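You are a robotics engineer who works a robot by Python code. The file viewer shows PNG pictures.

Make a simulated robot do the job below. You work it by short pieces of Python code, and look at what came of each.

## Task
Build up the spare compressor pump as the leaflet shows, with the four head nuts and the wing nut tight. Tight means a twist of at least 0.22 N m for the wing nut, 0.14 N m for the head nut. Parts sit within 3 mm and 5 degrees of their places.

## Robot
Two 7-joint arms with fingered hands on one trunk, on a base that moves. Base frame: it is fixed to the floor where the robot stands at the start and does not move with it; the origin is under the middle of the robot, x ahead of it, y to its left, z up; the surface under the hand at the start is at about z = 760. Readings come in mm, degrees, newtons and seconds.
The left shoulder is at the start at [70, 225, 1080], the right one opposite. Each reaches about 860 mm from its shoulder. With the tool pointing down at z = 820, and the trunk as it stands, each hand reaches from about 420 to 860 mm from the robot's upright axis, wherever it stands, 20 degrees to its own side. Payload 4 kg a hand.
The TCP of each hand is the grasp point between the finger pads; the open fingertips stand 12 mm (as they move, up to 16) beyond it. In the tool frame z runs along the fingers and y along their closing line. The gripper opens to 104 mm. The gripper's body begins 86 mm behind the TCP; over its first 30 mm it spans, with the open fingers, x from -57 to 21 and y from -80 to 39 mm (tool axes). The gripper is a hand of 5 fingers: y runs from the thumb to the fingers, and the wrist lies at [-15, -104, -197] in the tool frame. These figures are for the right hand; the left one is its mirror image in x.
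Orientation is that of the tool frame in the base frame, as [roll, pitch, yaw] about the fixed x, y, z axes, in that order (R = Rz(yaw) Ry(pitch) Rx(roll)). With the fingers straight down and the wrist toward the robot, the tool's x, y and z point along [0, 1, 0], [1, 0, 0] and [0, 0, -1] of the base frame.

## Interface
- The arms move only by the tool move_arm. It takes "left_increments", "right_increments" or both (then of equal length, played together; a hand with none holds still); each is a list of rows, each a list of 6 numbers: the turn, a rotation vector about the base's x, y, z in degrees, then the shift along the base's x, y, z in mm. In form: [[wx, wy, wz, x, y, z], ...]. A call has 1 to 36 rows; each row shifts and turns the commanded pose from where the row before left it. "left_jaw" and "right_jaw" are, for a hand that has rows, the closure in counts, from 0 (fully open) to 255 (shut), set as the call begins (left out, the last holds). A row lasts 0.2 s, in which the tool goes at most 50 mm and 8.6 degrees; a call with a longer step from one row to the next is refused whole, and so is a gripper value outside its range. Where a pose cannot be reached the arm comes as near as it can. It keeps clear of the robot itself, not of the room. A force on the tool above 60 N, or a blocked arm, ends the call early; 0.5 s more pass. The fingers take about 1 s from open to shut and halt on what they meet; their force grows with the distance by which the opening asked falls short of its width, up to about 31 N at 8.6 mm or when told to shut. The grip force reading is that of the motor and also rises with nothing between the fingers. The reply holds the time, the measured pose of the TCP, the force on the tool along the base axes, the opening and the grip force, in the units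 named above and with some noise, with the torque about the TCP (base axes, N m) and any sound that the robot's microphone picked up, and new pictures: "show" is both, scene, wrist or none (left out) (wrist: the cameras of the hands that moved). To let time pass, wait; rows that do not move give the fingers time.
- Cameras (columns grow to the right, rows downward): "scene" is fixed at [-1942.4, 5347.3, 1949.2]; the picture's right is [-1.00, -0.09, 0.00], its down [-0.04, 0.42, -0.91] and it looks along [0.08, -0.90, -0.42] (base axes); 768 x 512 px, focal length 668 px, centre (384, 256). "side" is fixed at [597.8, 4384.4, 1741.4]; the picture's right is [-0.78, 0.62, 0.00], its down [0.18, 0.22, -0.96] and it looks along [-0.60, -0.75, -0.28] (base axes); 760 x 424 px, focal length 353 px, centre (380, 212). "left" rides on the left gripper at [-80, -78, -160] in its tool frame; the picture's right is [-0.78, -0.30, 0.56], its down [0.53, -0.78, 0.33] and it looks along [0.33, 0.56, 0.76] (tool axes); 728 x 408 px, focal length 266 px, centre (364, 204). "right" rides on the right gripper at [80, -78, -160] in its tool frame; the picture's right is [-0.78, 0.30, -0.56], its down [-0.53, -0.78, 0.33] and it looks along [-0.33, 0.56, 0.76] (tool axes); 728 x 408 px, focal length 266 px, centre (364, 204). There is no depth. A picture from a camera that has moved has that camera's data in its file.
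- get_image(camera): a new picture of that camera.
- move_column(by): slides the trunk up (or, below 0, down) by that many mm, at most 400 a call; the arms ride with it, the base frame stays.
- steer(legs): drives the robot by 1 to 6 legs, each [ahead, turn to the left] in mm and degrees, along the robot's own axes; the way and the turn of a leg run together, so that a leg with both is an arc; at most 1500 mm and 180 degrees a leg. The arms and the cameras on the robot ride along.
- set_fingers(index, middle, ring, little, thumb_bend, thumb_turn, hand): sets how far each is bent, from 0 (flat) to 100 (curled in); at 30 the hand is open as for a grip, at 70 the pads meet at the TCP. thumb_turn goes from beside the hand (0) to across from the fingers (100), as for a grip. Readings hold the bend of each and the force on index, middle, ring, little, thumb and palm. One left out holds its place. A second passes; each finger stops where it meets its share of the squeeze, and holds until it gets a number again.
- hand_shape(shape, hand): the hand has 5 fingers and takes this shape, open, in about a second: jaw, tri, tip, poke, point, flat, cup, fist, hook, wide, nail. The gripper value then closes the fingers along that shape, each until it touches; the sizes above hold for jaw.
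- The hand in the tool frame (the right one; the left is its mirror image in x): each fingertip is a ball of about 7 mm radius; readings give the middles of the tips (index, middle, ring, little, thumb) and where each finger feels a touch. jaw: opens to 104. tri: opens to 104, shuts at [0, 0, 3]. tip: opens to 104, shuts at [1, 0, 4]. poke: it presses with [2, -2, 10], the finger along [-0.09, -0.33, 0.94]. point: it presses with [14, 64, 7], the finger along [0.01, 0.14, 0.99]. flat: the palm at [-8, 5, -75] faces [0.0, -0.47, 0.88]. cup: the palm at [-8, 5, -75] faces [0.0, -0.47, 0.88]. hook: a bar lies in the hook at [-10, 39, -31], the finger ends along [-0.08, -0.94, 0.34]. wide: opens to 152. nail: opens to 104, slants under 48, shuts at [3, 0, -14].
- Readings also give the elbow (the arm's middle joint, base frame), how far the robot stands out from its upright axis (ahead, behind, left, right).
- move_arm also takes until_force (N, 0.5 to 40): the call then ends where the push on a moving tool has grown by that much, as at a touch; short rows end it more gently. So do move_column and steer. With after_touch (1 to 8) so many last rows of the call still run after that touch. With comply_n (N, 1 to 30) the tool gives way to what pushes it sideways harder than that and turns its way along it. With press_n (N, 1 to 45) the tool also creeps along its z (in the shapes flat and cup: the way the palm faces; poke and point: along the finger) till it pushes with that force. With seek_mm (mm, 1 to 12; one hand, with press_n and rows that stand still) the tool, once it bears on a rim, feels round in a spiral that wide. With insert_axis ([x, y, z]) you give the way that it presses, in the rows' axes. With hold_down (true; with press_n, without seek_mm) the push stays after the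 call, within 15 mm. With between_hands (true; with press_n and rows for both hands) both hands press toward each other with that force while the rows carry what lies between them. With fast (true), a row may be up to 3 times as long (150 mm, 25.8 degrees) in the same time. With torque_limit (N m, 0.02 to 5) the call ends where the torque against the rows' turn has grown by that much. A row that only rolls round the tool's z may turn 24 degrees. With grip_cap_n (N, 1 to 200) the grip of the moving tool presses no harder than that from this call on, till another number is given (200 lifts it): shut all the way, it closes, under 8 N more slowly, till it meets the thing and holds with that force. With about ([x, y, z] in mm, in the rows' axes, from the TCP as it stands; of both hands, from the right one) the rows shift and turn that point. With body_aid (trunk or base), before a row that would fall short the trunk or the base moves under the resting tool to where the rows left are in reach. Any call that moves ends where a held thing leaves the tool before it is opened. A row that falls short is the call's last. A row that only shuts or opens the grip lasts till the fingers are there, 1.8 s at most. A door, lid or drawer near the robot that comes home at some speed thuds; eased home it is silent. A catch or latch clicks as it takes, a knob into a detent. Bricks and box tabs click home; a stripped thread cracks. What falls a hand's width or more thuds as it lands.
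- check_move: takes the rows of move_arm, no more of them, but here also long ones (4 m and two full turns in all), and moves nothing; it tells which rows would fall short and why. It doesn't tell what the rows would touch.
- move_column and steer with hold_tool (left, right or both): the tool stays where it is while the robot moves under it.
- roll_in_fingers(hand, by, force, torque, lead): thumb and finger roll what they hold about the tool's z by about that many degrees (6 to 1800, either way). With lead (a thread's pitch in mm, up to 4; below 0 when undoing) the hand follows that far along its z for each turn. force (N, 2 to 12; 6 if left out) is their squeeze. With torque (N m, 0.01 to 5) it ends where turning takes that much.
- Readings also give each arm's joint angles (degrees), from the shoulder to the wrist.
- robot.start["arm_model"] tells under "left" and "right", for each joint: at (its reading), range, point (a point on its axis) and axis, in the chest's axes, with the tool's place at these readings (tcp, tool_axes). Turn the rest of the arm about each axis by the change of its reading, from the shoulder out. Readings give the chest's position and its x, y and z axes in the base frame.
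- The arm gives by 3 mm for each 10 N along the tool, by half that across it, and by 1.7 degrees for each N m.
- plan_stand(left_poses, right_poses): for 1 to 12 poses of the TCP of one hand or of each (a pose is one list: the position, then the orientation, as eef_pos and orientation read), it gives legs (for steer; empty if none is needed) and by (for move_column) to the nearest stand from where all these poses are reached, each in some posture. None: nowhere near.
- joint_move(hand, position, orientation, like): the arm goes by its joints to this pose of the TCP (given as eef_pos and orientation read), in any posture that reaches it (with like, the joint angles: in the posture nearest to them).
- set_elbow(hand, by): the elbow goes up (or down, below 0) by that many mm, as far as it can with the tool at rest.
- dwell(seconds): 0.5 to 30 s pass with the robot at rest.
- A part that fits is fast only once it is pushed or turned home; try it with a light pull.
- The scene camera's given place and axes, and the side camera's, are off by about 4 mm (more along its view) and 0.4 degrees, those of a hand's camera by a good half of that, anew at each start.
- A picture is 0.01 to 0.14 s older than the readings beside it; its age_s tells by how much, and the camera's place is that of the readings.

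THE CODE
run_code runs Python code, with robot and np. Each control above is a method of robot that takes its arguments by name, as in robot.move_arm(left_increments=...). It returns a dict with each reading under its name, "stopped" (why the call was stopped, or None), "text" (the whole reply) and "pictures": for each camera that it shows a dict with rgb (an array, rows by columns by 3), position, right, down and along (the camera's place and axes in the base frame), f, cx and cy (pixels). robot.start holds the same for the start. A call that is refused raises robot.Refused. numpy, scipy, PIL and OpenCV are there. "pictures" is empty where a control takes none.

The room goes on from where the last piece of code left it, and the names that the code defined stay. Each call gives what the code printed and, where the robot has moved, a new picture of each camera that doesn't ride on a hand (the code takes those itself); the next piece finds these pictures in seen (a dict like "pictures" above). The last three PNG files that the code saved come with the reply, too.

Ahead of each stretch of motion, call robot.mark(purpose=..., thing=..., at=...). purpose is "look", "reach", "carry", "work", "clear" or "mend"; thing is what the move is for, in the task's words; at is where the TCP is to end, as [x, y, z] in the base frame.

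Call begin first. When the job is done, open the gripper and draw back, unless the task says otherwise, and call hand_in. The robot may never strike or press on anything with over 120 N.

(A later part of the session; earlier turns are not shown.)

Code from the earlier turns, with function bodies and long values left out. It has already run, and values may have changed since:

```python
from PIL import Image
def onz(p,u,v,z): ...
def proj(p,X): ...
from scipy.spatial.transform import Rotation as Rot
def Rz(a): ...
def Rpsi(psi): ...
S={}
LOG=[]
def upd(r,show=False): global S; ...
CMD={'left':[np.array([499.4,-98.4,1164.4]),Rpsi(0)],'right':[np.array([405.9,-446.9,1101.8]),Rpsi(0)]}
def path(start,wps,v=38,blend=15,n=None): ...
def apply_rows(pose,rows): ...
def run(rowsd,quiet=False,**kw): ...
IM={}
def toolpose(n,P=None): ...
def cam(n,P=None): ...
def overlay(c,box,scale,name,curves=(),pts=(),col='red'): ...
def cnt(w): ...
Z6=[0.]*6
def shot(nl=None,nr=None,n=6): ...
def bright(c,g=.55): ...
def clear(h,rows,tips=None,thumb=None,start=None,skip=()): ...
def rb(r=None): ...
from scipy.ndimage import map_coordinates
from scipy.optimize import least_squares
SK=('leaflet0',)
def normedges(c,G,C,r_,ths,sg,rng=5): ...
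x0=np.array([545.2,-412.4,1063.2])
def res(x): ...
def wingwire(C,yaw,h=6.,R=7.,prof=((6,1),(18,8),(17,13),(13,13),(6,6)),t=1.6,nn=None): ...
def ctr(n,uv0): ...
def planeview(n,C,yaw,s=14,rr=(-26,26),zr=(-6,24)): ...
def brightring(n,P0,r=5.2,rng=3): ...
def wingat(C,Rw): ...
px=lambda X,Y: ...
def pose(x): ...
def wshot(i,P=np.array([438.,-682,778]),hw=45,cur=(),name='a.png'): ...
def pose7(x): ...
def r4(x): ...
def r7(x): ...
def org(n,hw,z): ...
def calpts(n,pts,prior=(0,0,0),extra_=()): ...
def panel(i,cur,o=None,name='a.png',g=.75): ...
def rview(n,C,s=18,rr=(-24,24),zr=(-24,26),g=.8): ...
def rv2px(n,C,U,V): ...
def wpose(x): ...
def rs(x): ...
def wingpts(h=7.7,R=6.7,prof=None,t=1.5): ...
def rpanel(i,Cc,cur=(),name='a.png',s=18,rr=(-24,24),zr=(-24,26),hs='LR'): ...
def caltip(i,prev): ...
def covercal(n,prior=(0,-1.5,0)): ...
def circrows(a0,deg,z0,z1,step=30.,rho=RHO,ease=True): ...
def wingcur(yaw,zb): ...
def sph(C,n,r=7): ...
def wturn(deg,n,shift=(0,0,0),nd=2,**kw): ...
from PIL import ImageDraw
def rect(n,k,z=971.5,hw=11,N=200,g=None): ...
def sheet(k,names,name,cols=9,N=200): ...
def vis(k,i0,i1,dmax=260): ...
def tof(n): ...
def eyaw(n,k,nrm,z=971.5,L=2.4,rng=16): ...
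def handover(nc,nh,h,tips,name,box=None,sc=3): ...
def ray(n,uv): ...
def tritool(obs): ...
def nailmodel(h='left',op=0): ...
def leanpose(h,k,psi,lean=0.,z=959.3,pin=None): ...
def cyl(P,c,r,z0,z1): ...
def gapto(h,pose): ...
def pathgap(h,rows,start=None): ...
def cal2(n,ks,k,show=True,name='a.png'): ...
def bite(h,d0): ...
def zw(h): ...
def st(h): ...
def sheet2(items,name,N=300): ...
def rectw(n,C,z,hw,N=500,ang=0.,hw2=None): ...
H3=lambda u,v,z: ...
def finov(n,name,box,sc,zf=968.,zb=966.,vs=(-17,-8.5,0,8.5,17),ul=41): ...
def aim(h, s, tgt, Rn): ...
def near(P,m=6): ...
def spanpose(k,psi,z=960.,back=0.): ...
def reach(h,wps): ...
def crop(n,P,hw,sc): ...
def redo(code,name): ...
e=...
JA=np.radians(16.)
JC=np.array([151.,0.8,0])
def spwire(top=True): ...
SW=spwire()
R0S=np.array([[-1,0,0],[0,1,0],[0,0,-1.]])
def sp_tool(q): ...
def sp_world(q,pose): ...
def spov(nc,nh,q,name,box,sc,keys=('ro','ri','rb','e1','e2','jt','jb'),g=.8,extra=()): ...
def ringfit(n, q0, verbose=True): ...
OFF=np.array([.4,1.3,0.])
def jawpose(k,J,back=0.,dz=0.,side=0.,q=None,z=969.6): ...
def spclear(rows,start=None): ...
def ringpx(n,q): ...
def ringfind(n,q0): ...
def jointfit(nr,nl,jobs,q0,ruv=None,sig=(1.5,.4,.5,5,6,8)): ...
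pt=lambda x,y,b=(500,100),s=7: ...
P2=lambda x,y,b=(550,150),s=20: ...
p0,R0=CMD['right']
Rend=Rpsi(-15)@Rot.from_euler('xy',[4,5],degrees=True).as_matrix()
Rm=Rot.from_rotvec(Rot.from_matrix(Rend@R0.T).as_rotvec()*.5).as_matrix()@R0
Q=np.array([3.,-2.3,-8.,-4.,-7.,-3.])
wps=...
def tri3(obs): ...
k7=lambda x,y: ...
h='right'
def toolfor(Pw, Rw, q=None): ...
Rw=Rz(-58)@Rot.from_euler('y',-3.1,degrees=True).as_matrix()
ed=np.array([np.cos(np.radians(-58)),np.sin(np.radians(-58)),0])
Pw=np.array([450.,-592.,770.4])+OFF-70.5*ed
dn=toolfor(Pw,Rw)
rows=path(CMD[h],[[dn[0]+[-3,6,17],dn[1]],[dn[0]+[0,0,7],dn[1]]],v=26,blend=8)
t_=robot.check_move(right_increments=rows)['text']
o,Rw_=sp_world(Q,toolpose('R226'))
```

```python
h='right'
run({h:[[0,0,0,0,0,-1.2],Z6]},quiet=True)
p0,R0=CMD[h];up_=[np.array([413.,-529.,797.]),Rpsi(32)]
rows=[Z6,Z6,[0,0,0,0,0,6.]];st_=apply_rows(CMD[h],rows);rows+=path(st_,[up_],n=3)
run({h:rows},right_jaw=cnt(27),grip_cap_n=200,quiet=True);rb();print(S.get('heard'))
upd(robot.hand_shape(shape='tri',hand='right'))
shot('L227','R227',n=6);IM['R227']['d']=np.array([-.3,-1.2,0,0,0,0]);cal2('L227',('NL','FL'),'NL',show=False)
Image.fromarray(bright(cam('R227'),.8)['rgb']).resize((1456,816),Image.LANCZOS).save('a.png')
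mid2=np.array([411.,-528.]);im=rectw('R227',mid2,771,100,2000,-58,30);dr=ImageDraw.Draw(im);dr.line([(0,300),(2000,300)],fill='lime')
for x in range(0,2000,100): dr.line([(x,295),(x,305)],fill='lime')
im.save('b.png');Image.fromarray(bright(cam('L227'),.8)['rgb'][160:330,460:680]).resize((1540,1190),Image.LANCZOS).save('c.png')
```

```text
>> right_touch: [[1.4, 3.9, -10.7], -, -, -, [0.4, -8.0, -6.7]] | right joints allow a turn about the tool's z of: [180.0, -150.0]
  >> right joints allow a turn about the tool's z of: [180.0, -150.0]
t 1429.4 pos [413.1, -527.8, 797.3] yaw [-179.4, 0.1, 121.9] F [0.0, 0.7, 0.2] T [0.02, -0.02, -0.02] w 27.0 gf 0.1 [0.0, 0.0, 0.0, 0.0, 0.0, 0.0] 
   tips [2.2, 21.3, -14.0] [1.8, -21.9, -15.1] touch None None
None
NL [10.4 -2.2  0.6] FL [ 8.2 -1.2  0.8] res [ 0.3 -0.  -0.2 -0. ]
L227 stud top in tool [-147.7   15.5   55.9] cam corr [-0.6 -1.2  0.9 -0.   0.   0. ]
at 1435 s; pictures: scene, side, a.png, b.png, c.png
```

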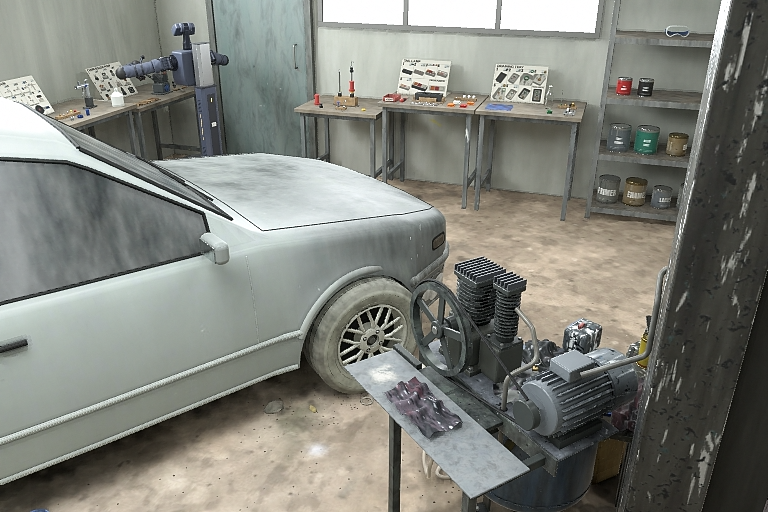

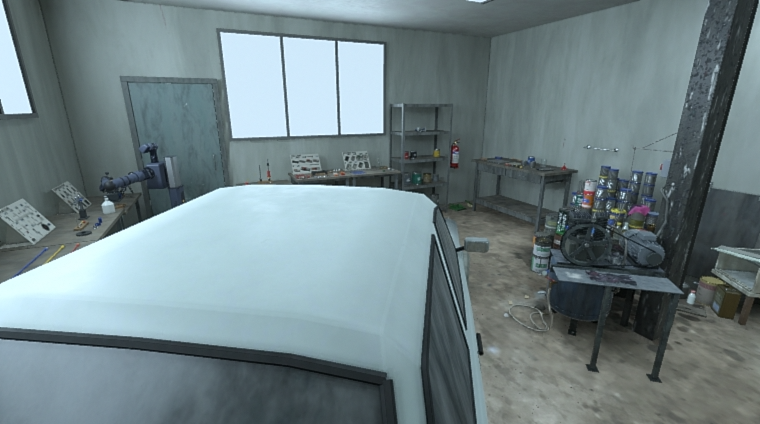

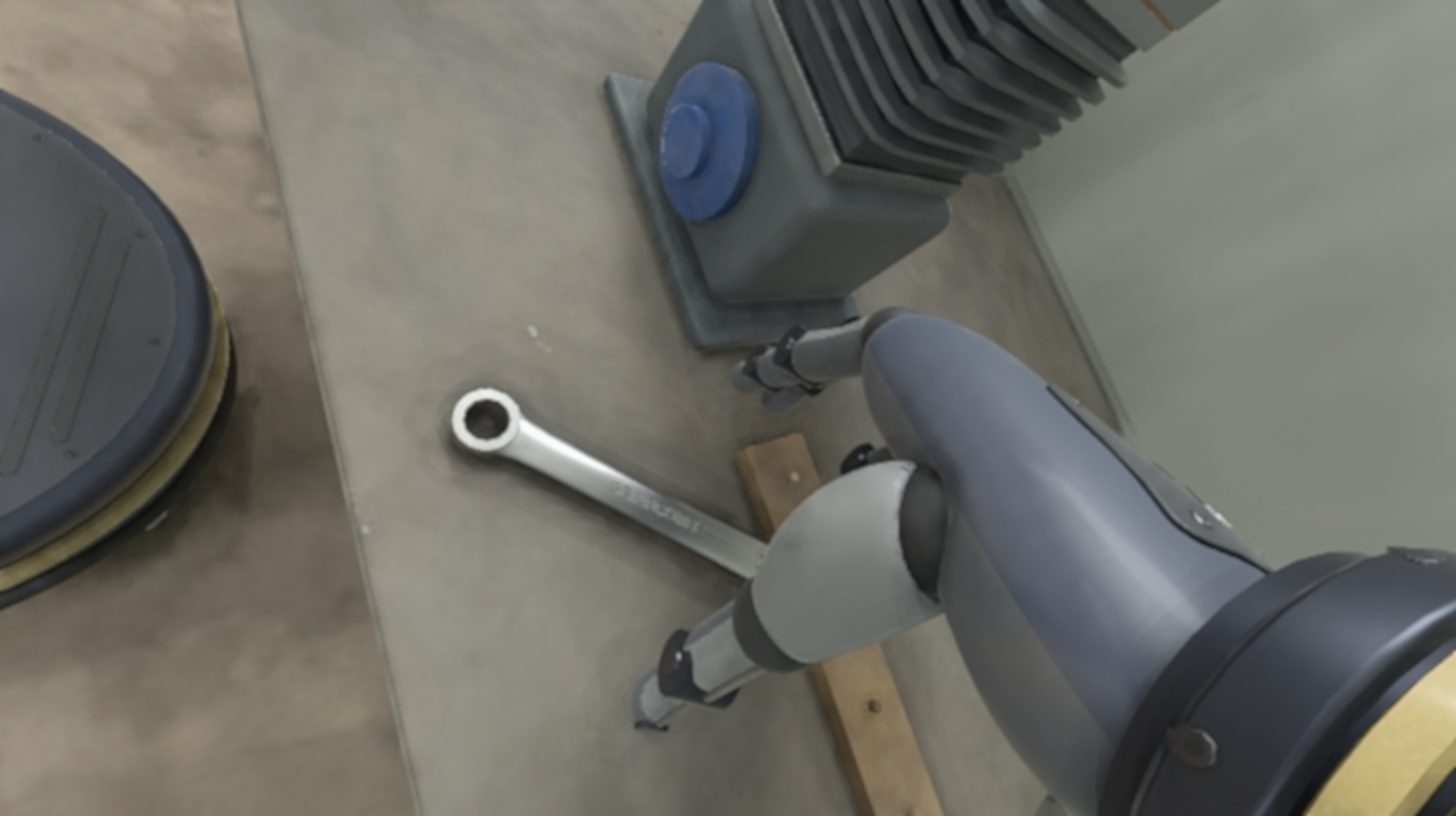

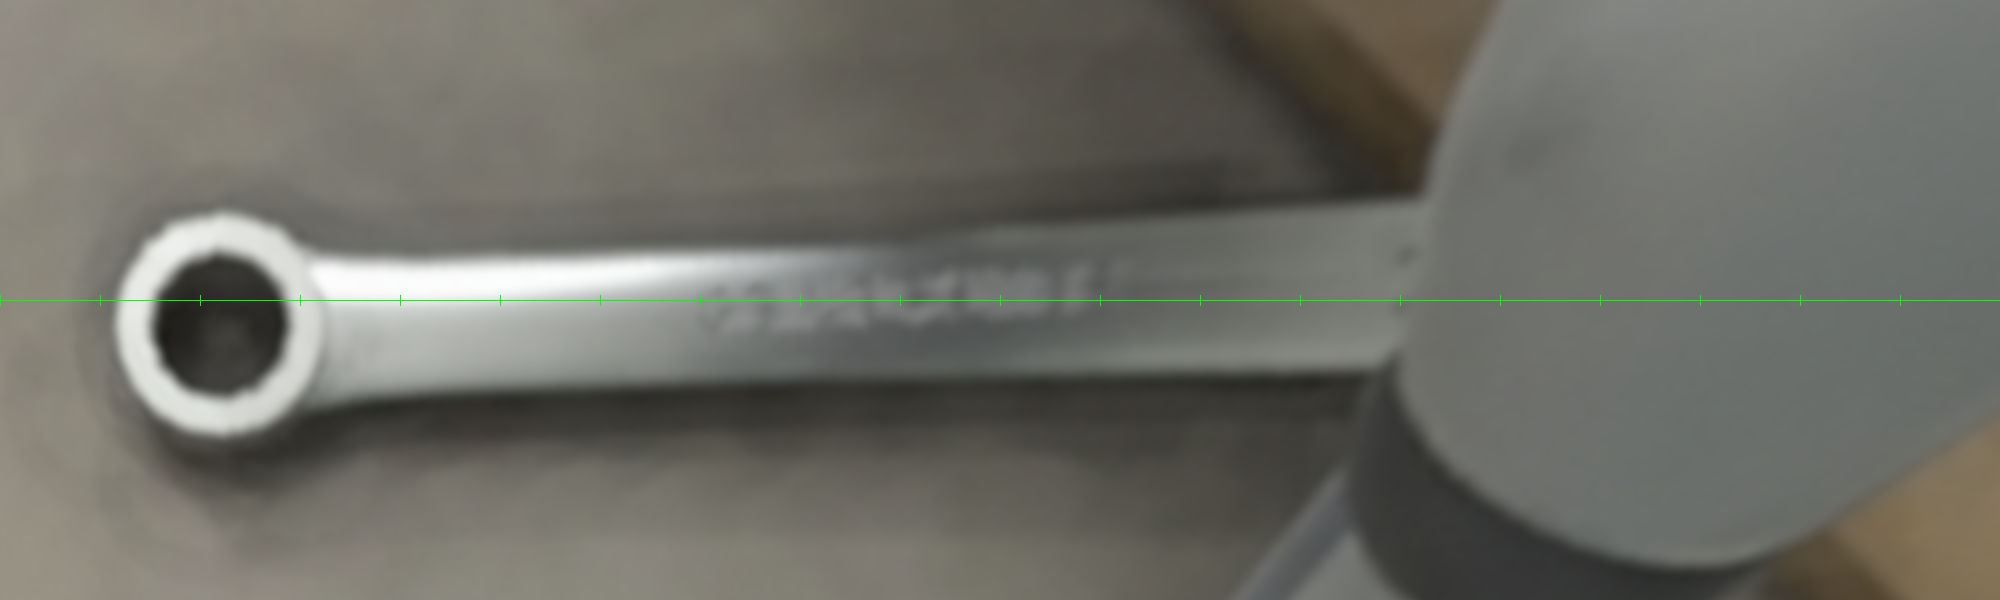

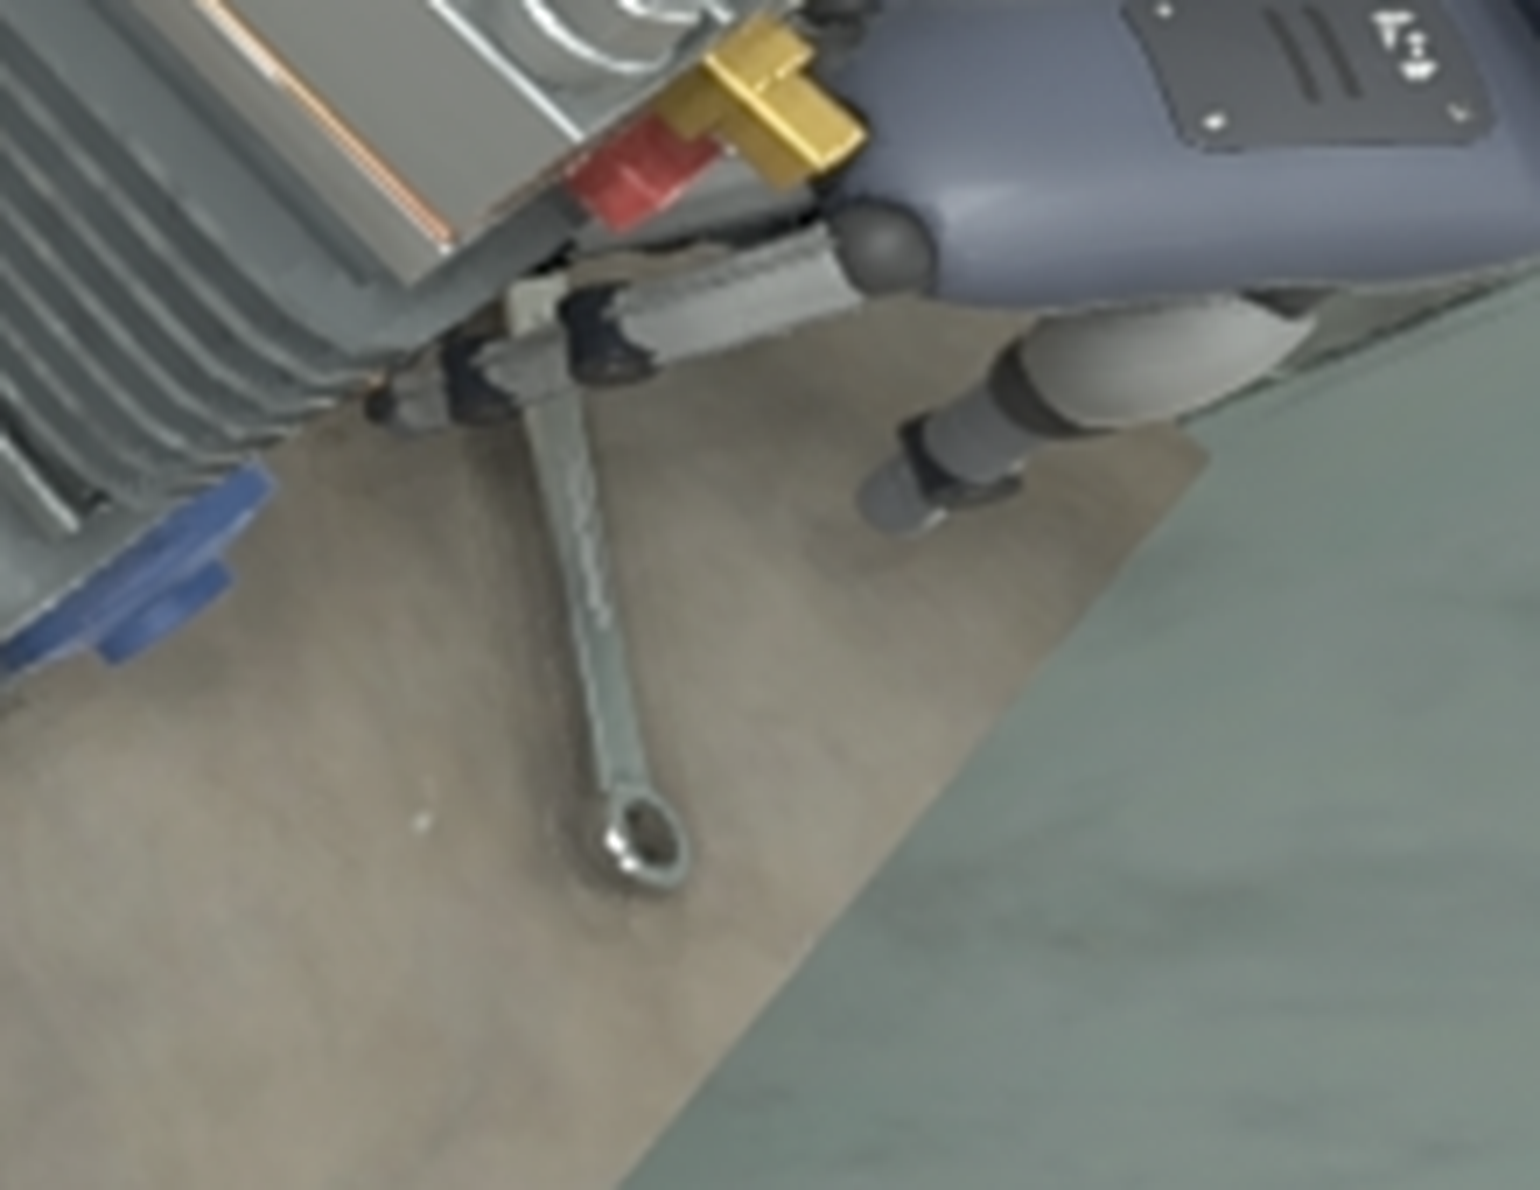

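```python
import time
print(R0S, JC, np.degrees(JA), {k:(np.round(v.min(0),1),np.round(v.max(0),1)) for k,v in SW.items()})
print(S['text'])
```

```text
[[-1.  0.  0.]
 [ 0.  1.  0.]
 [ 0.  0. -1.]] [151.    0.8   0. ] 16.0 {'ro': (array([-10.5, -10.5,   4.5]), array([10.5, 10.5,  4.5])), 'ri': (array([-7.2, -7.2,  4.5]), array([7.2, 7.2, 4.5])), 'rb': (array([-10.5, -10.5,  -4.5]), array([10.5, 10.5, -4.5])), 'rib': (array([-7.2, -7.2, -4.5]), array([ 7.2,  7.2, -4.5])), 'e1': (array([10. ,  6.3,  0. ]), array([135. ,   9.6,   0. ])), 'e2': (array([10. , -9.6,  0. ]), array([135. ,  -6.3,   0. ])), 'jt': (array([134.7, -14.2,   2.8]), array([162.6,  14.7,   2.8])), 'jb': (array([134.7, -14.2,  -2.8]), array([162.6,  14.7,  -2.8]))}
time: 1430.6
left_eef_pos: [576.0, -234.8, 913.9]
left_orientation: [-168.2, 44.9, 66.1]
left_contact_force: [-0.3, 0.3, 0.6]
left_torque: [-0.02, 0.0, 0.04]
left_grip_width: 97.5
left_grip_force: 0.0
left_shape: tip
left_bend: [31.0, 93.0, 95.0, 96.0, 30.0, 97.0]
left_finger forces: [0.0, 0.0, 0.1, 0.1, 0.1, 0.0]
left_fingertips: [[0.1, 59.4, 2.3], [9.0, -4.1, -46.8], [24.9, -7.7, -56.1], [35.6, -7.7, -62.0], [-0.3, -59.3, 2.0]]
left_joint angles: [73.0, 56.6, -76.7, 117.9, -109.4, 44.2, -99.1]
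left_elbow: [567.5, 249.5, 1042.1]
right_eef_pos: [413.0, -527.7, 797.1]
right_orientation: [-179.4, 0.0, 121.9]
right_contact_force: [0.1, -0.4, 0.3]
right_torque: [0.0, 0.0, -0.03]
right_grip_width: 98.9
right_grip_force: 0.0
right_shape: tri
right_bend: [31.0, 33.0, 95.0, 96.0, 31.0, 97.0]
right_finger forces: [0.0, 0.0, 0.0, 0.0, 0.0, 0.0]
right_fingertips: [[8.8, 58.2, 2.8], [-8.5, 54.1, 3.5], [-25.5, -7.3, -56.9], [-36.2, -8.3, -62.2], [1.0, -59.7, 1.9]]
right_joint angles: [61.2, 63.8, -69.9, 99.4, 96.9, -54.8, -35.2]
right_elbow: [23.3, -595.3, 1019.9]
trunk travel left (down, up): [-588.0, 352.0]
robot x, y, heading: [95.1, -47.0, -30.2]
stands out: [584.0, 270.0, 560.0, 586.0]
chest position: [96.3, -45.9, 1094.2]
chest axes: [[0.8661, -0.4999, -0.0001], [0.4999, 0.8661, 0.0], [0.0001, -0.0001, 1.0]]
at 1435 s; pictures: none, as the robot has not moved
```

```python
shot(228,229,6)
IM[229]['d']=[-.3,-1.2,0,0,0,0]
Image.fromarray(cam(229)['rgb'].astype(np.uint8)).resize((1456,816),Image.LANCZOS).save('a.png')
rectw(229,(411,-528),770.5,100,N=1400,ang=-56,hw2=35).save('b.png')
Image.fromarray(cam(228)['rgb'].astype(np.uint8)).resize((1456,816),Image.LANCZOS).save('c.png')
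```

```text
at 1441 s; pictures: a.png, b.png, c.png
```

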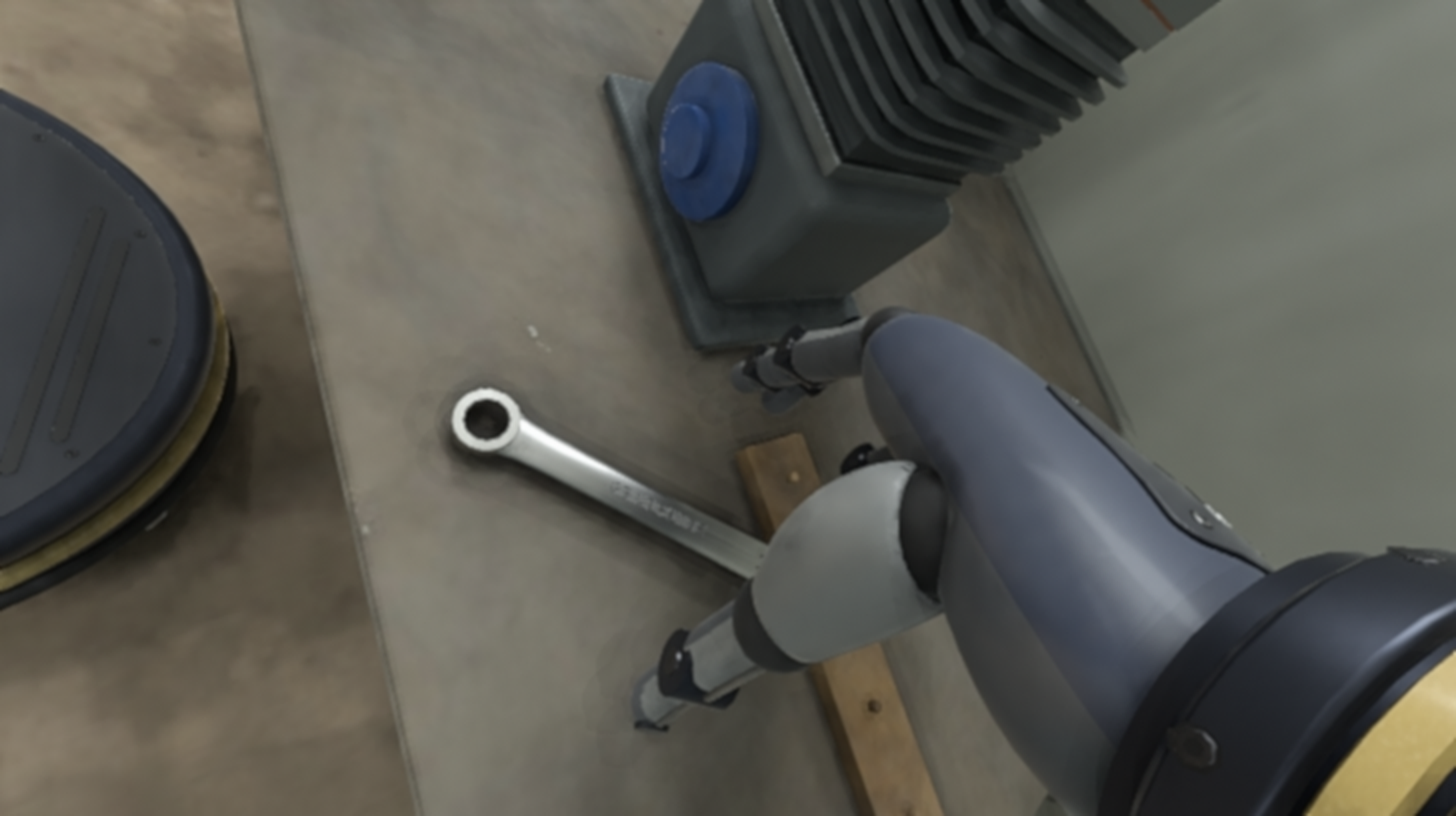

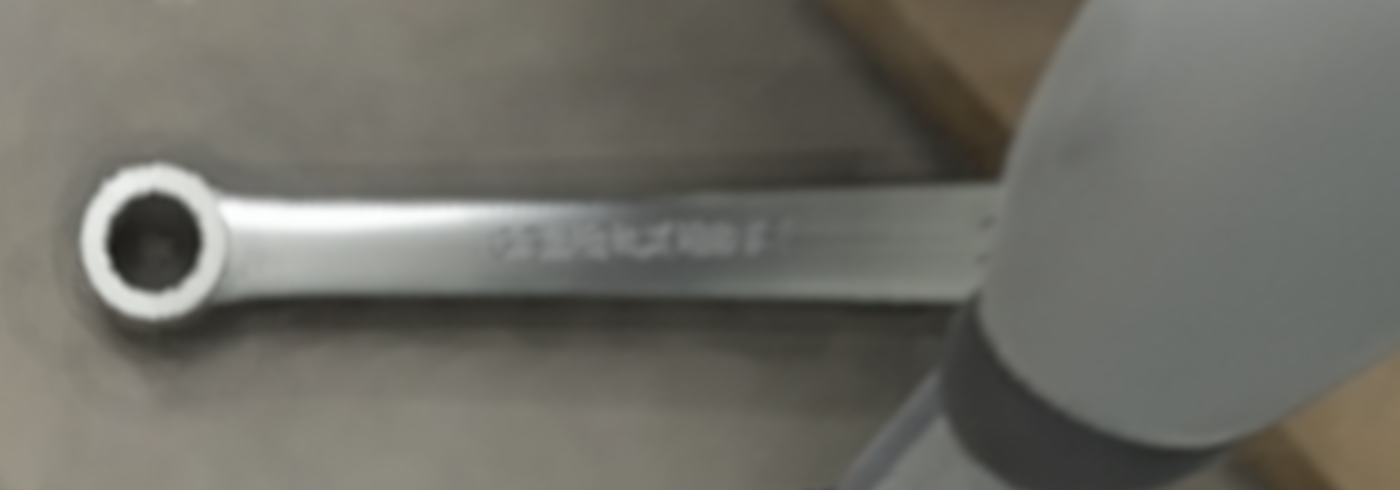

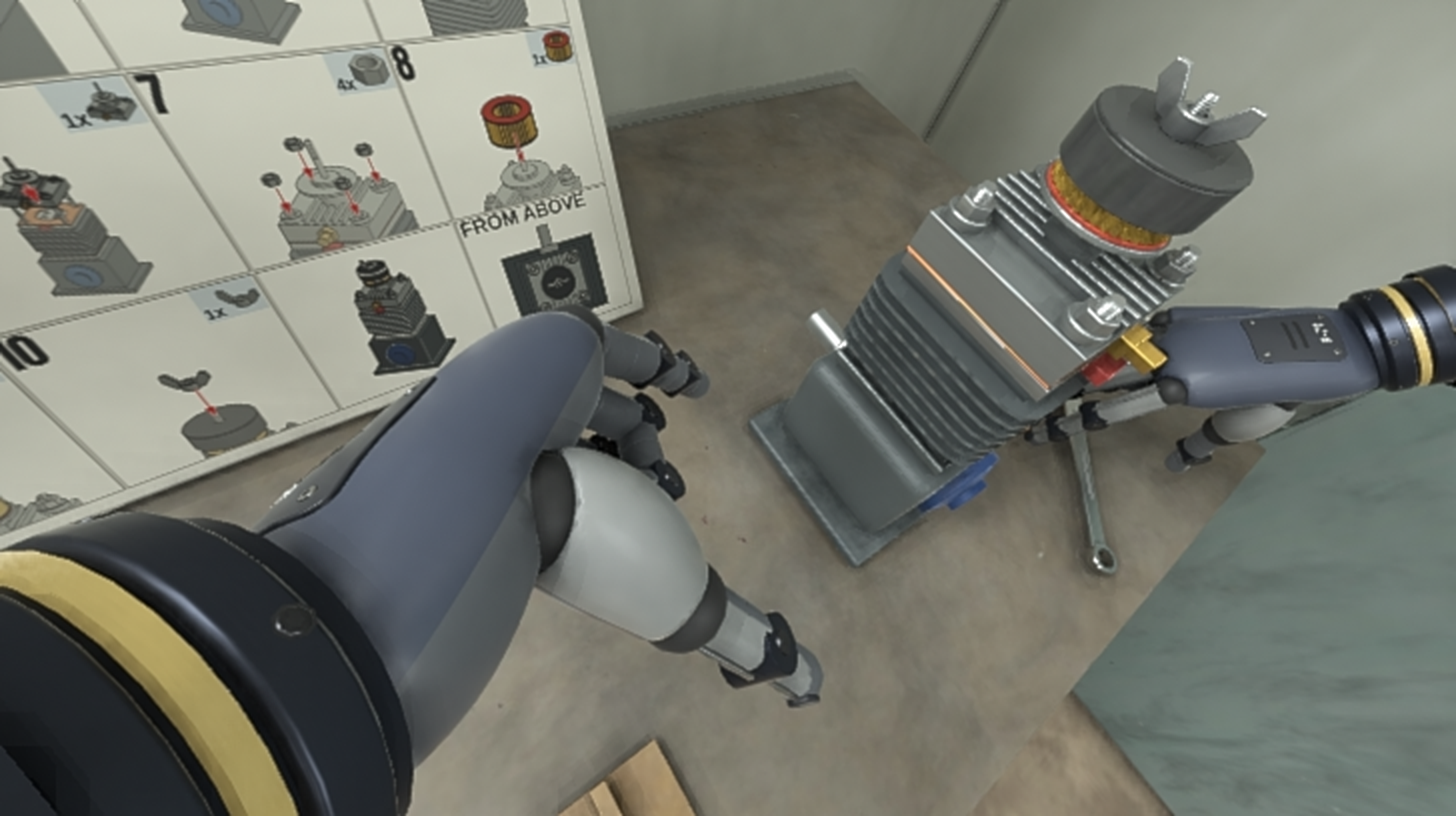

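```python
print(cal2('L228' if 'L228' in IM else 228,('NL','FL'),'NL',show=False))
print([k for k in list(IM)[-6:]])
def spw(x):
    # ring centre xyz, yaw, pitch(up), roll
    return np.array(x[:3]),Rot.from_euler('ZYX',[x[3],-x[4],x[5]],degrees=True).as_matrix()
def ovw(n,x,box,sc,name,keys=('ro','ri','rb','e1','e2','jt','jb')):
    o,Rw=spw(x);overlay(bright(cam(n),.8),box,sc,name,[(SW[k]@Rw.T+o,'red' if k not in('rb','jb','rib') else 'yellow') for k in keys])
e=np.array([np.cos(np.radians(-56)),np.sin(np.radians(-56))])
x0=np.r_[np.array([411,-528])+e*-78,766,-56,3.1,0]
ovw(228,x0,(515,190,575,300),8,'a.png');ovw(229,x0,(215,180,395,300),6,'b.png')
overlay(bright(cam(228),.8),(515,190,575,300),8,'c.png')
```

```text
NL [10.7 -2.4  0.4] FL [ 8.9 -1.2  0.8] Traceback (most recent call last):
  File "code480", line 1, in <module>
    print(cal2('L228' if 'L228' in IM else 228,('NL','FL'),'NL',show=False))
          ~~~~^^^^^^^^^^^^^^^^^^^^^^^^^^^^^^^^^^^^^^^^^^^^^^^^^^^^^^^^^^^^^
  File "code431", line 7, in cal2
    s=least_squares(f,IM[n]['d'].copy(),loss='soft_l1');IM[n]['d']=s.x;print('res',np.round(s.fun[:2*len(pts)]*.35,1))
  File "code431", line 6, in f
    Q=dict(PAR);Q['im_'+n]=d;c=cam(n,Q);return np.r_[np.concatenate([(proj(c,P)-uv)/.35 for P,uv in pts]),(d-[-.3,-1.1,0,0,0,0])/[.7,.7,.6,.12,.12,.12]]
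                  ~~~~~^~
TypeError: can only concatenate str (not "int") to str
at 1441 s; pictures: none, as the robot has not moved
```

```python
IM['L228']=IM.pop(228);IM['R229']=IM.pop(229);IM['R229']['d']=np.array([-.3,-1.2,0,0,0,0])
print(cal2('L228',('NL','FL'),'NL',show=False))
def spw(x):
    # ring centre xyz, yaw, pitch(up), roll
    return np.array(x[:3]),Rot.from_euler('ZYX',[x[3],-x[4],x[5]],degrees=True).as_matrix()
def ovw(n,x,box,sc,name,keys=('ro','ri','rb','e1','e2','jt','jb')):
    o,Rw=spw(x);overlay(bright(cam(n),.8),box,sc,name,[(SW[k]@Rw.T+o,'red' if k not in('rb','jb','rib') else 'yellow') for k in keys])
e=np.array([np.cos(np.radians(-56)),np.sin(np.radians(-56))])
x0=np.r_[np.array([411,-528])+e*-78,766,-56,3.1,0]
ovw('L228',x0,(515,190,575,300),8,'a.png');ovw('R229',x0,(215,180,395,300),6,'b.png')
overlay(bright(cam('L228'),.8),(515,190,575,300),8,'c.png')
```

```text
NL [10.7 -2.4  0.4] FL [ 8.9 -1.2  0.8] res [ 0.4  0.1 -0.3 -0.1]
L228 stud top in tool [-147.7   15.7   56. ] cam corr [-0.6 -1.1  0.9 -0.1  0.  -0. ]
[-147.7   15.7   56. ]
at 1441 s; pictures: a.png, b.png, c.png
```

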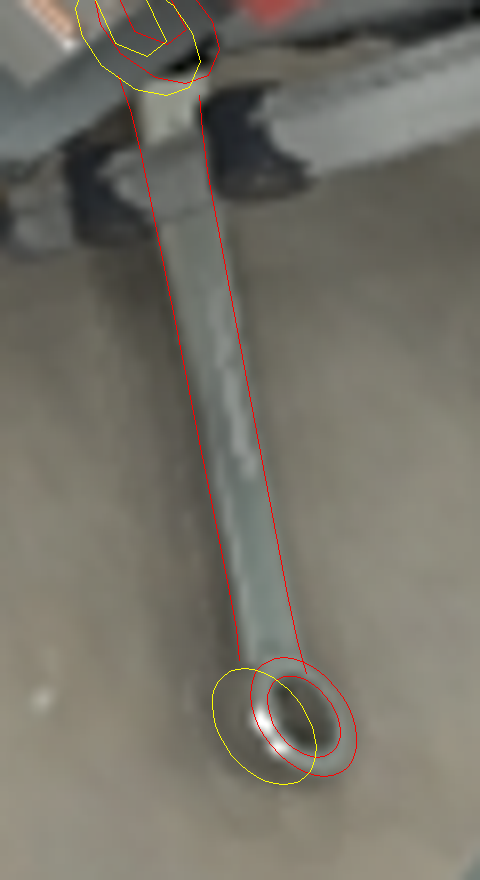

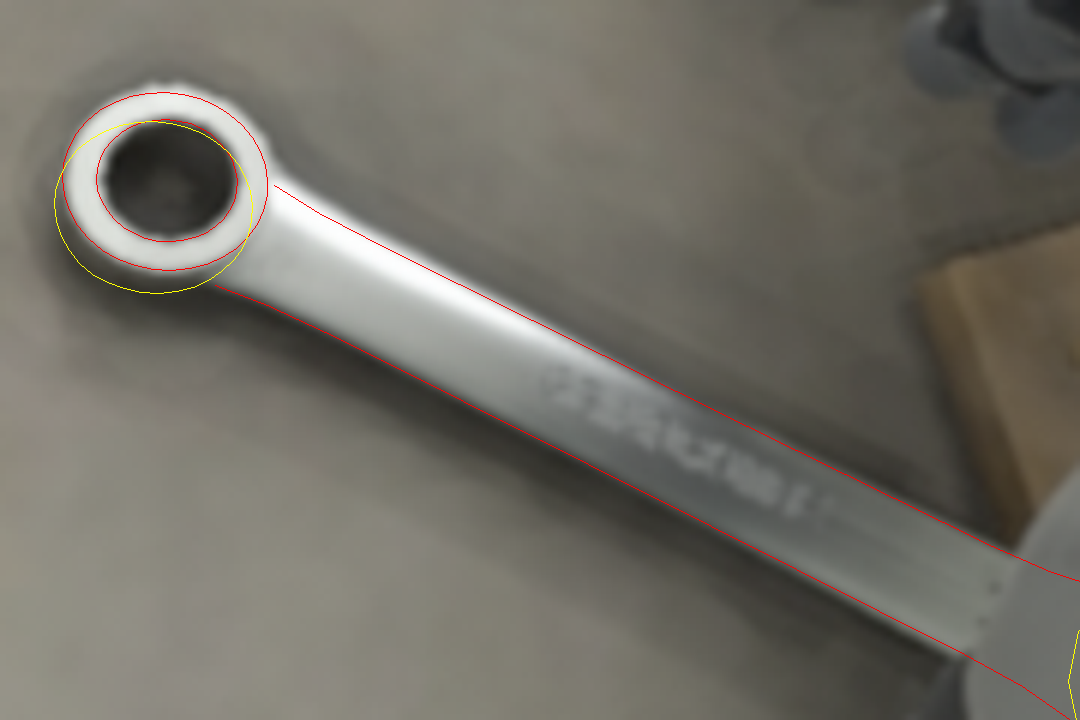

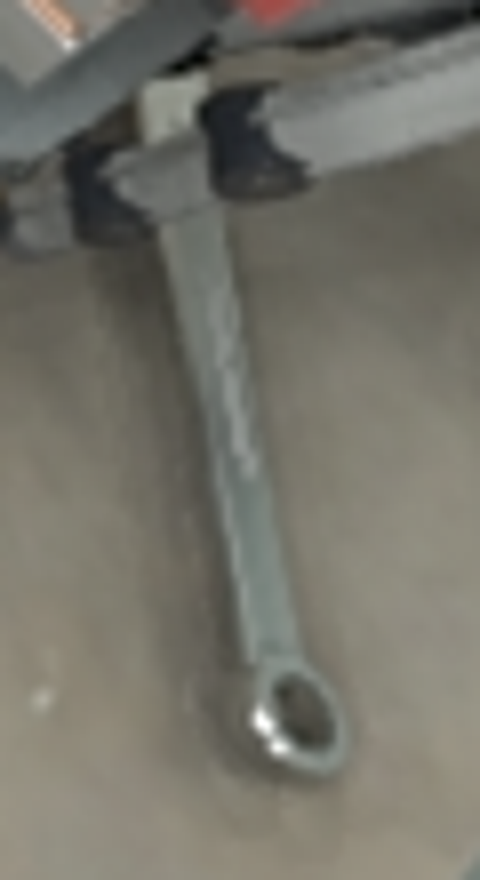

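```python
seenw=set()
for l in LOG:
    if l.get('right_shape')=='tri':
        k=round(l['right_grip_width'])
        if k not in seenw:
            seenw.add(k);t=l['right_fingertips'];print(l['time'],l['right_grip_width'],t[0],t[1],t[4],l['right_finger forces'],l['right_eef_pos'][2],l['right_contact_force'],l.get('right_touch'))
# fit roll from the ring outlines in both cameras
def edgefit(x,n,key,sg,L=2.0,sel=None):
    c=cam(n);G=c['rgb'].astype(float).mean(2);o,Rw=spw(x);out=[]
    for P in SW[key][::2]:
        d=np.r_[P[:2],0]/np.linalg.norm(P[:2]);t=np.linspace(-L,L,41)
        U=proj(c,(P+t[:,None]*d)@Rw.T+o);v=map_coordinates(G,[U[:,1]-.5,U[:,0]-.5],order=3);g=sg*np.gradient(v);j=g.argmax()
        if 0<j<40 and abs(np.degrees(np.arctan2(P[1],P[0])))>50: dd=U[-1]-U[0];out.append((n,P/np.linalg.norm(P[:2])*[1,1,0],key,U[j],dd/np.linalg.norm(dd)))
    return out
x=x0.copy()
for it in range(3):
    obs=edgefit(x,'R229','ro',-1)+edgefit(x,'R229','ri',1)
    def f(y):
        o,Rw=spw(y[:6]);r={'ro':y[6],'ri':y[7]}
        return np.r_[[(proj(cam(n),Rw@(P*r[k]+[0,0,4.5])+o)-u)@d/.3 for n,P,k,u,d in obs],(y[2]-766.5)/1,(y[3]+56)/.1,(y[4]-3.1)/1,(y[6]-10.5)/.5,(y[7]-7.2)/.5]
    s=least_squares(f,np.r_[x,10.5,7.2],loss='soft_l1');x=s.x[:6];print(np.round(s.x,1),len(obs))
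xs=x.copy()
ovw('L228',x,(515,190,575,300),8,'a.png');ovw('R229',x,(215,180,395,300),6,'b.png')
```

```text
1115.0 93.0 [6.0, 54.8, 4.7] [-8.8, 54.3, 3.4] [1.1, -57.5, 2.1] [0.0, 0.0, 0.0, 0.0, 0.0, 0.1] 934.7 [-0.3, 0.3, -0.2] None
1117.2 72.5 [7.8, 43.8, 2.6] [-9.1, 43.6, 3.3] [-0.7, -44.7, 2.9] [0.0, 0.0, 0.0, 0.0, 0.0, 0.0] 798.3 [1.0, -0.6, -0.5] None
1119.7 52.5 [9.4, 33.4, 3.9] [-8.5, 33.0, 4.2] [0.7, -33.7, 2.8] [4.3, 4.2, 0.1, 0.0, 8.2, 0.0] 776.6 [0.5, -0.3, -0.6] [[7.1, 28.6, 4.6], [-8.2, 27.8, 4.4], None, None, [-0.4, -29.0, 2.8]]
1126.4 51.2 [7.9, 33.0, 3.9] [-8.5, 33.0, 4.2] [0.4, -35.5, 2.6] [4.6, 4.4, 0.0, 0.0, 8.3, 0.0] 1010.5 [0.0, -0.1, 1.0] [[7.2, 27.4, 4.5], [-8.4, 27.2, 4.0], None, None, [0.5, -28.5, 4.1]]
1131.1 76.7 [9.0, 44.8, 3.9] [-8.6, 45.1, 4.1] [0.0, -46.4, 3.8] [0.0, 0.1, 0.0, 0.1, 0.0, 0.0] 812.2 [0.9, 0.6, -0.9] None
1351.9 93.7 [8.0, 55.0, 3.6] [-9.4, 54.5, 3.5] [1.1, -59.3, 2.3] [0.0, 0.0, 0.1, 0.0, 0.0, 0.1] 786.1 [0.6, -1.2, 0.4] None
1357.7 25.5 [9.4, 20.5, 4.2] [-8.9, 19.2, 3.1] [0.2, -21.2, 3.7] [0.1, 0.0, 0.0, 0.0, 0.7, 0.1] 771.0 [-0.1, 0.0, 0.0] [None, None, None, None, [3.5, -24.0, 11.7]]
1361.3 3.0 [7.3, 4.5, 2.6] [-8.2, 6.8, 4.3] [0.0, -7.9, 2.1] [1.7, 4.0, 0.0, 0.0, 6.4, 0.1] 775.0 [0.1, -0.2, 1.9] [[9.5, 3.5, 9.5], [-5.8, 5.0, 10.9], None, None, [-3.4, -8.6, 10.0]]
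1362.9 1.2 [7.9, 3.3, 4.3] [-8.2, 4.3, 1.6] [0.4, -3.0, 0.8] [0.0, 0.1, 0.0, 0.0, 0.0, 0.0] 788.9 [0.3, -0.3, 0.4] None
1430.6 98.9 [8.8, 58.2, 2.8] [-8.5, 54.1, 3.5] [1.0, -59.7, 1.9] [0.0, 0.0, 0.0, 0.0, 0.0, 0.0] 797.1 [0.1, -0.4, 0.3] None
[ 368.2 -463.1  766.5  -56.     3.     7.9   10.5    7. ] 26
[ 368.2 -463.1  766.5  -56.     3.     8.2   10.5    7. ] 26
[ 368.2 -463.1  766.5  -56.     3.     7.7   10.5    7. ] 26
at 1441 s; pictures: a.png, b.png
```

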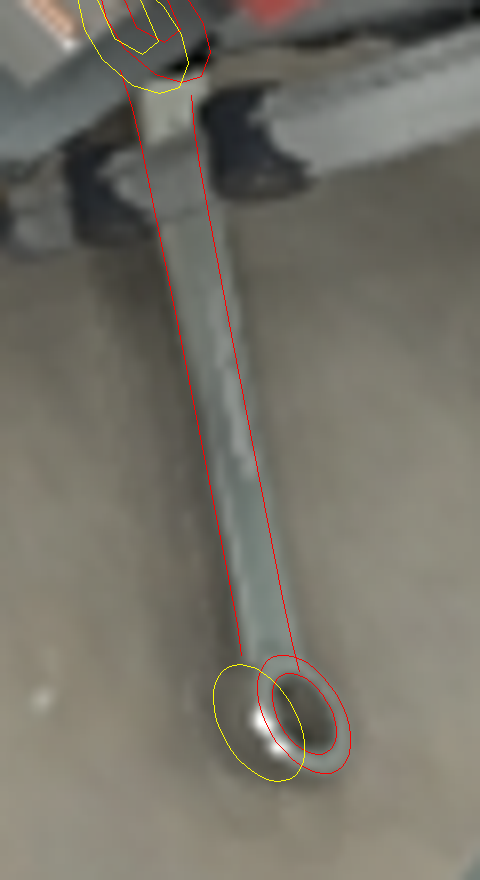

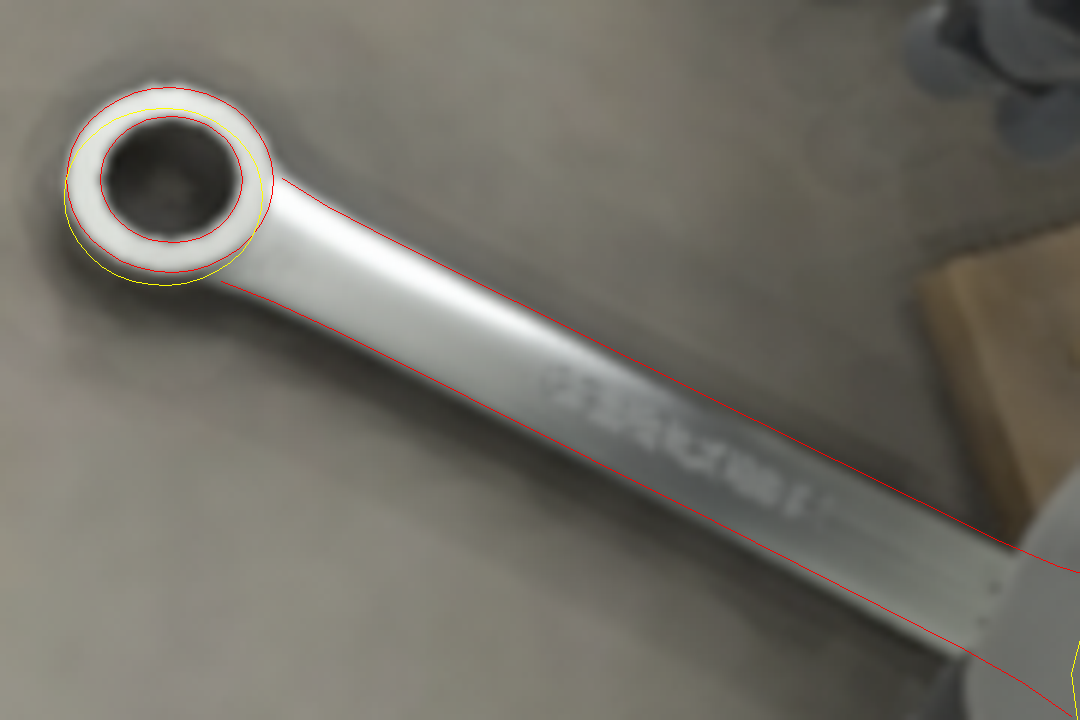

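```python
xs=np.array([368.2,-463.1,766.4,-56.2,3.1,4.5])
o,Rw=spw(xs)
PIN=np.array([78.,0,0]);Q=np.array([0.3,-0.4,3.7,0,0,0.])
tg=toolfor(o+Rw@PIN+OFF,Rw);print(tg[0],Rot.from_matrix(tg[1]).as_euler('xyz',degrees=True))
robot.mark(purpose='reach',thing='spanner',at=[float(v) for v in tg[0]])
rows=path(CMD['right'],[tg],n=7);print(np.round(rows,1))
run({'right':rows+[Z6]},right_jaw=cnt(25),grip_cap_n=200)
print(S['right_fingertips'],S['right_finger forces'],S.get('right_touch'))
shot('L230','R230',6);IM['R230']['d']=np.array([-.3,-1.2,0,0,0,0]);IM['L230']['d']=IM['L228']['d'].copy()
ovw('R230',xs,(215,160,415,310),6,'b.png');ovw('L230',xs,(505,190,585,300),8,'a.png')
```

```text
[ 412.1 -526.5  774.3] [175.5   3.1 123.8]
[[-0.  -0.4  0.1 -0.1  0.2 -1.5]
 [-0.  -0.8  0.3 -0.1  0.4 -3.4]
 [-0.  -1.   0.4 -0.2  0.5 -4.3]
 [-0.  -1.   0.4 -0.2  0.5 -4.3]
 [-0.  -1.   0.4 -0.2  0.5 -4.3]
 [-0.  -0.8  0.3 -0.1  0.4 -3.4]
 [-0.  -0.4  0.1 -0.1  0.2 -1.5]]
right t 1443.0 pos [412.6, -525.8, 774.8] cmd [ 412.1 -526.5  774.3] rpy [175.7, 3.0, 123.8] F [0.9, -0.1, -0.5] T [0.01, 0.01, -0.01] 
  w 24.9 gf 0.1 [0.0, 0.1, 0.0, 0.1, 0.0, 0.0] q [55.6, 65.5, -68.9, 100.0, 99.4, -46.7, -43.5] el [10.6, -597.2, 1011.2] chest z 1094.2
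  >> right joints allow a turn about the tool's z of: [180.0, -150.0]
[[8.7, 19.8, 4.1], [-8.9, 20.2, 4.1], [-25.5, -7.3, -56.9], [-36.4, -7.8, -60.9], [0.3, -20.5, 3.0]] [0.0, 0.1, 0.0, 0.1, 0.0, 0.0] None
at 1447 s; pictures: scene, side, b.png, a.png
```

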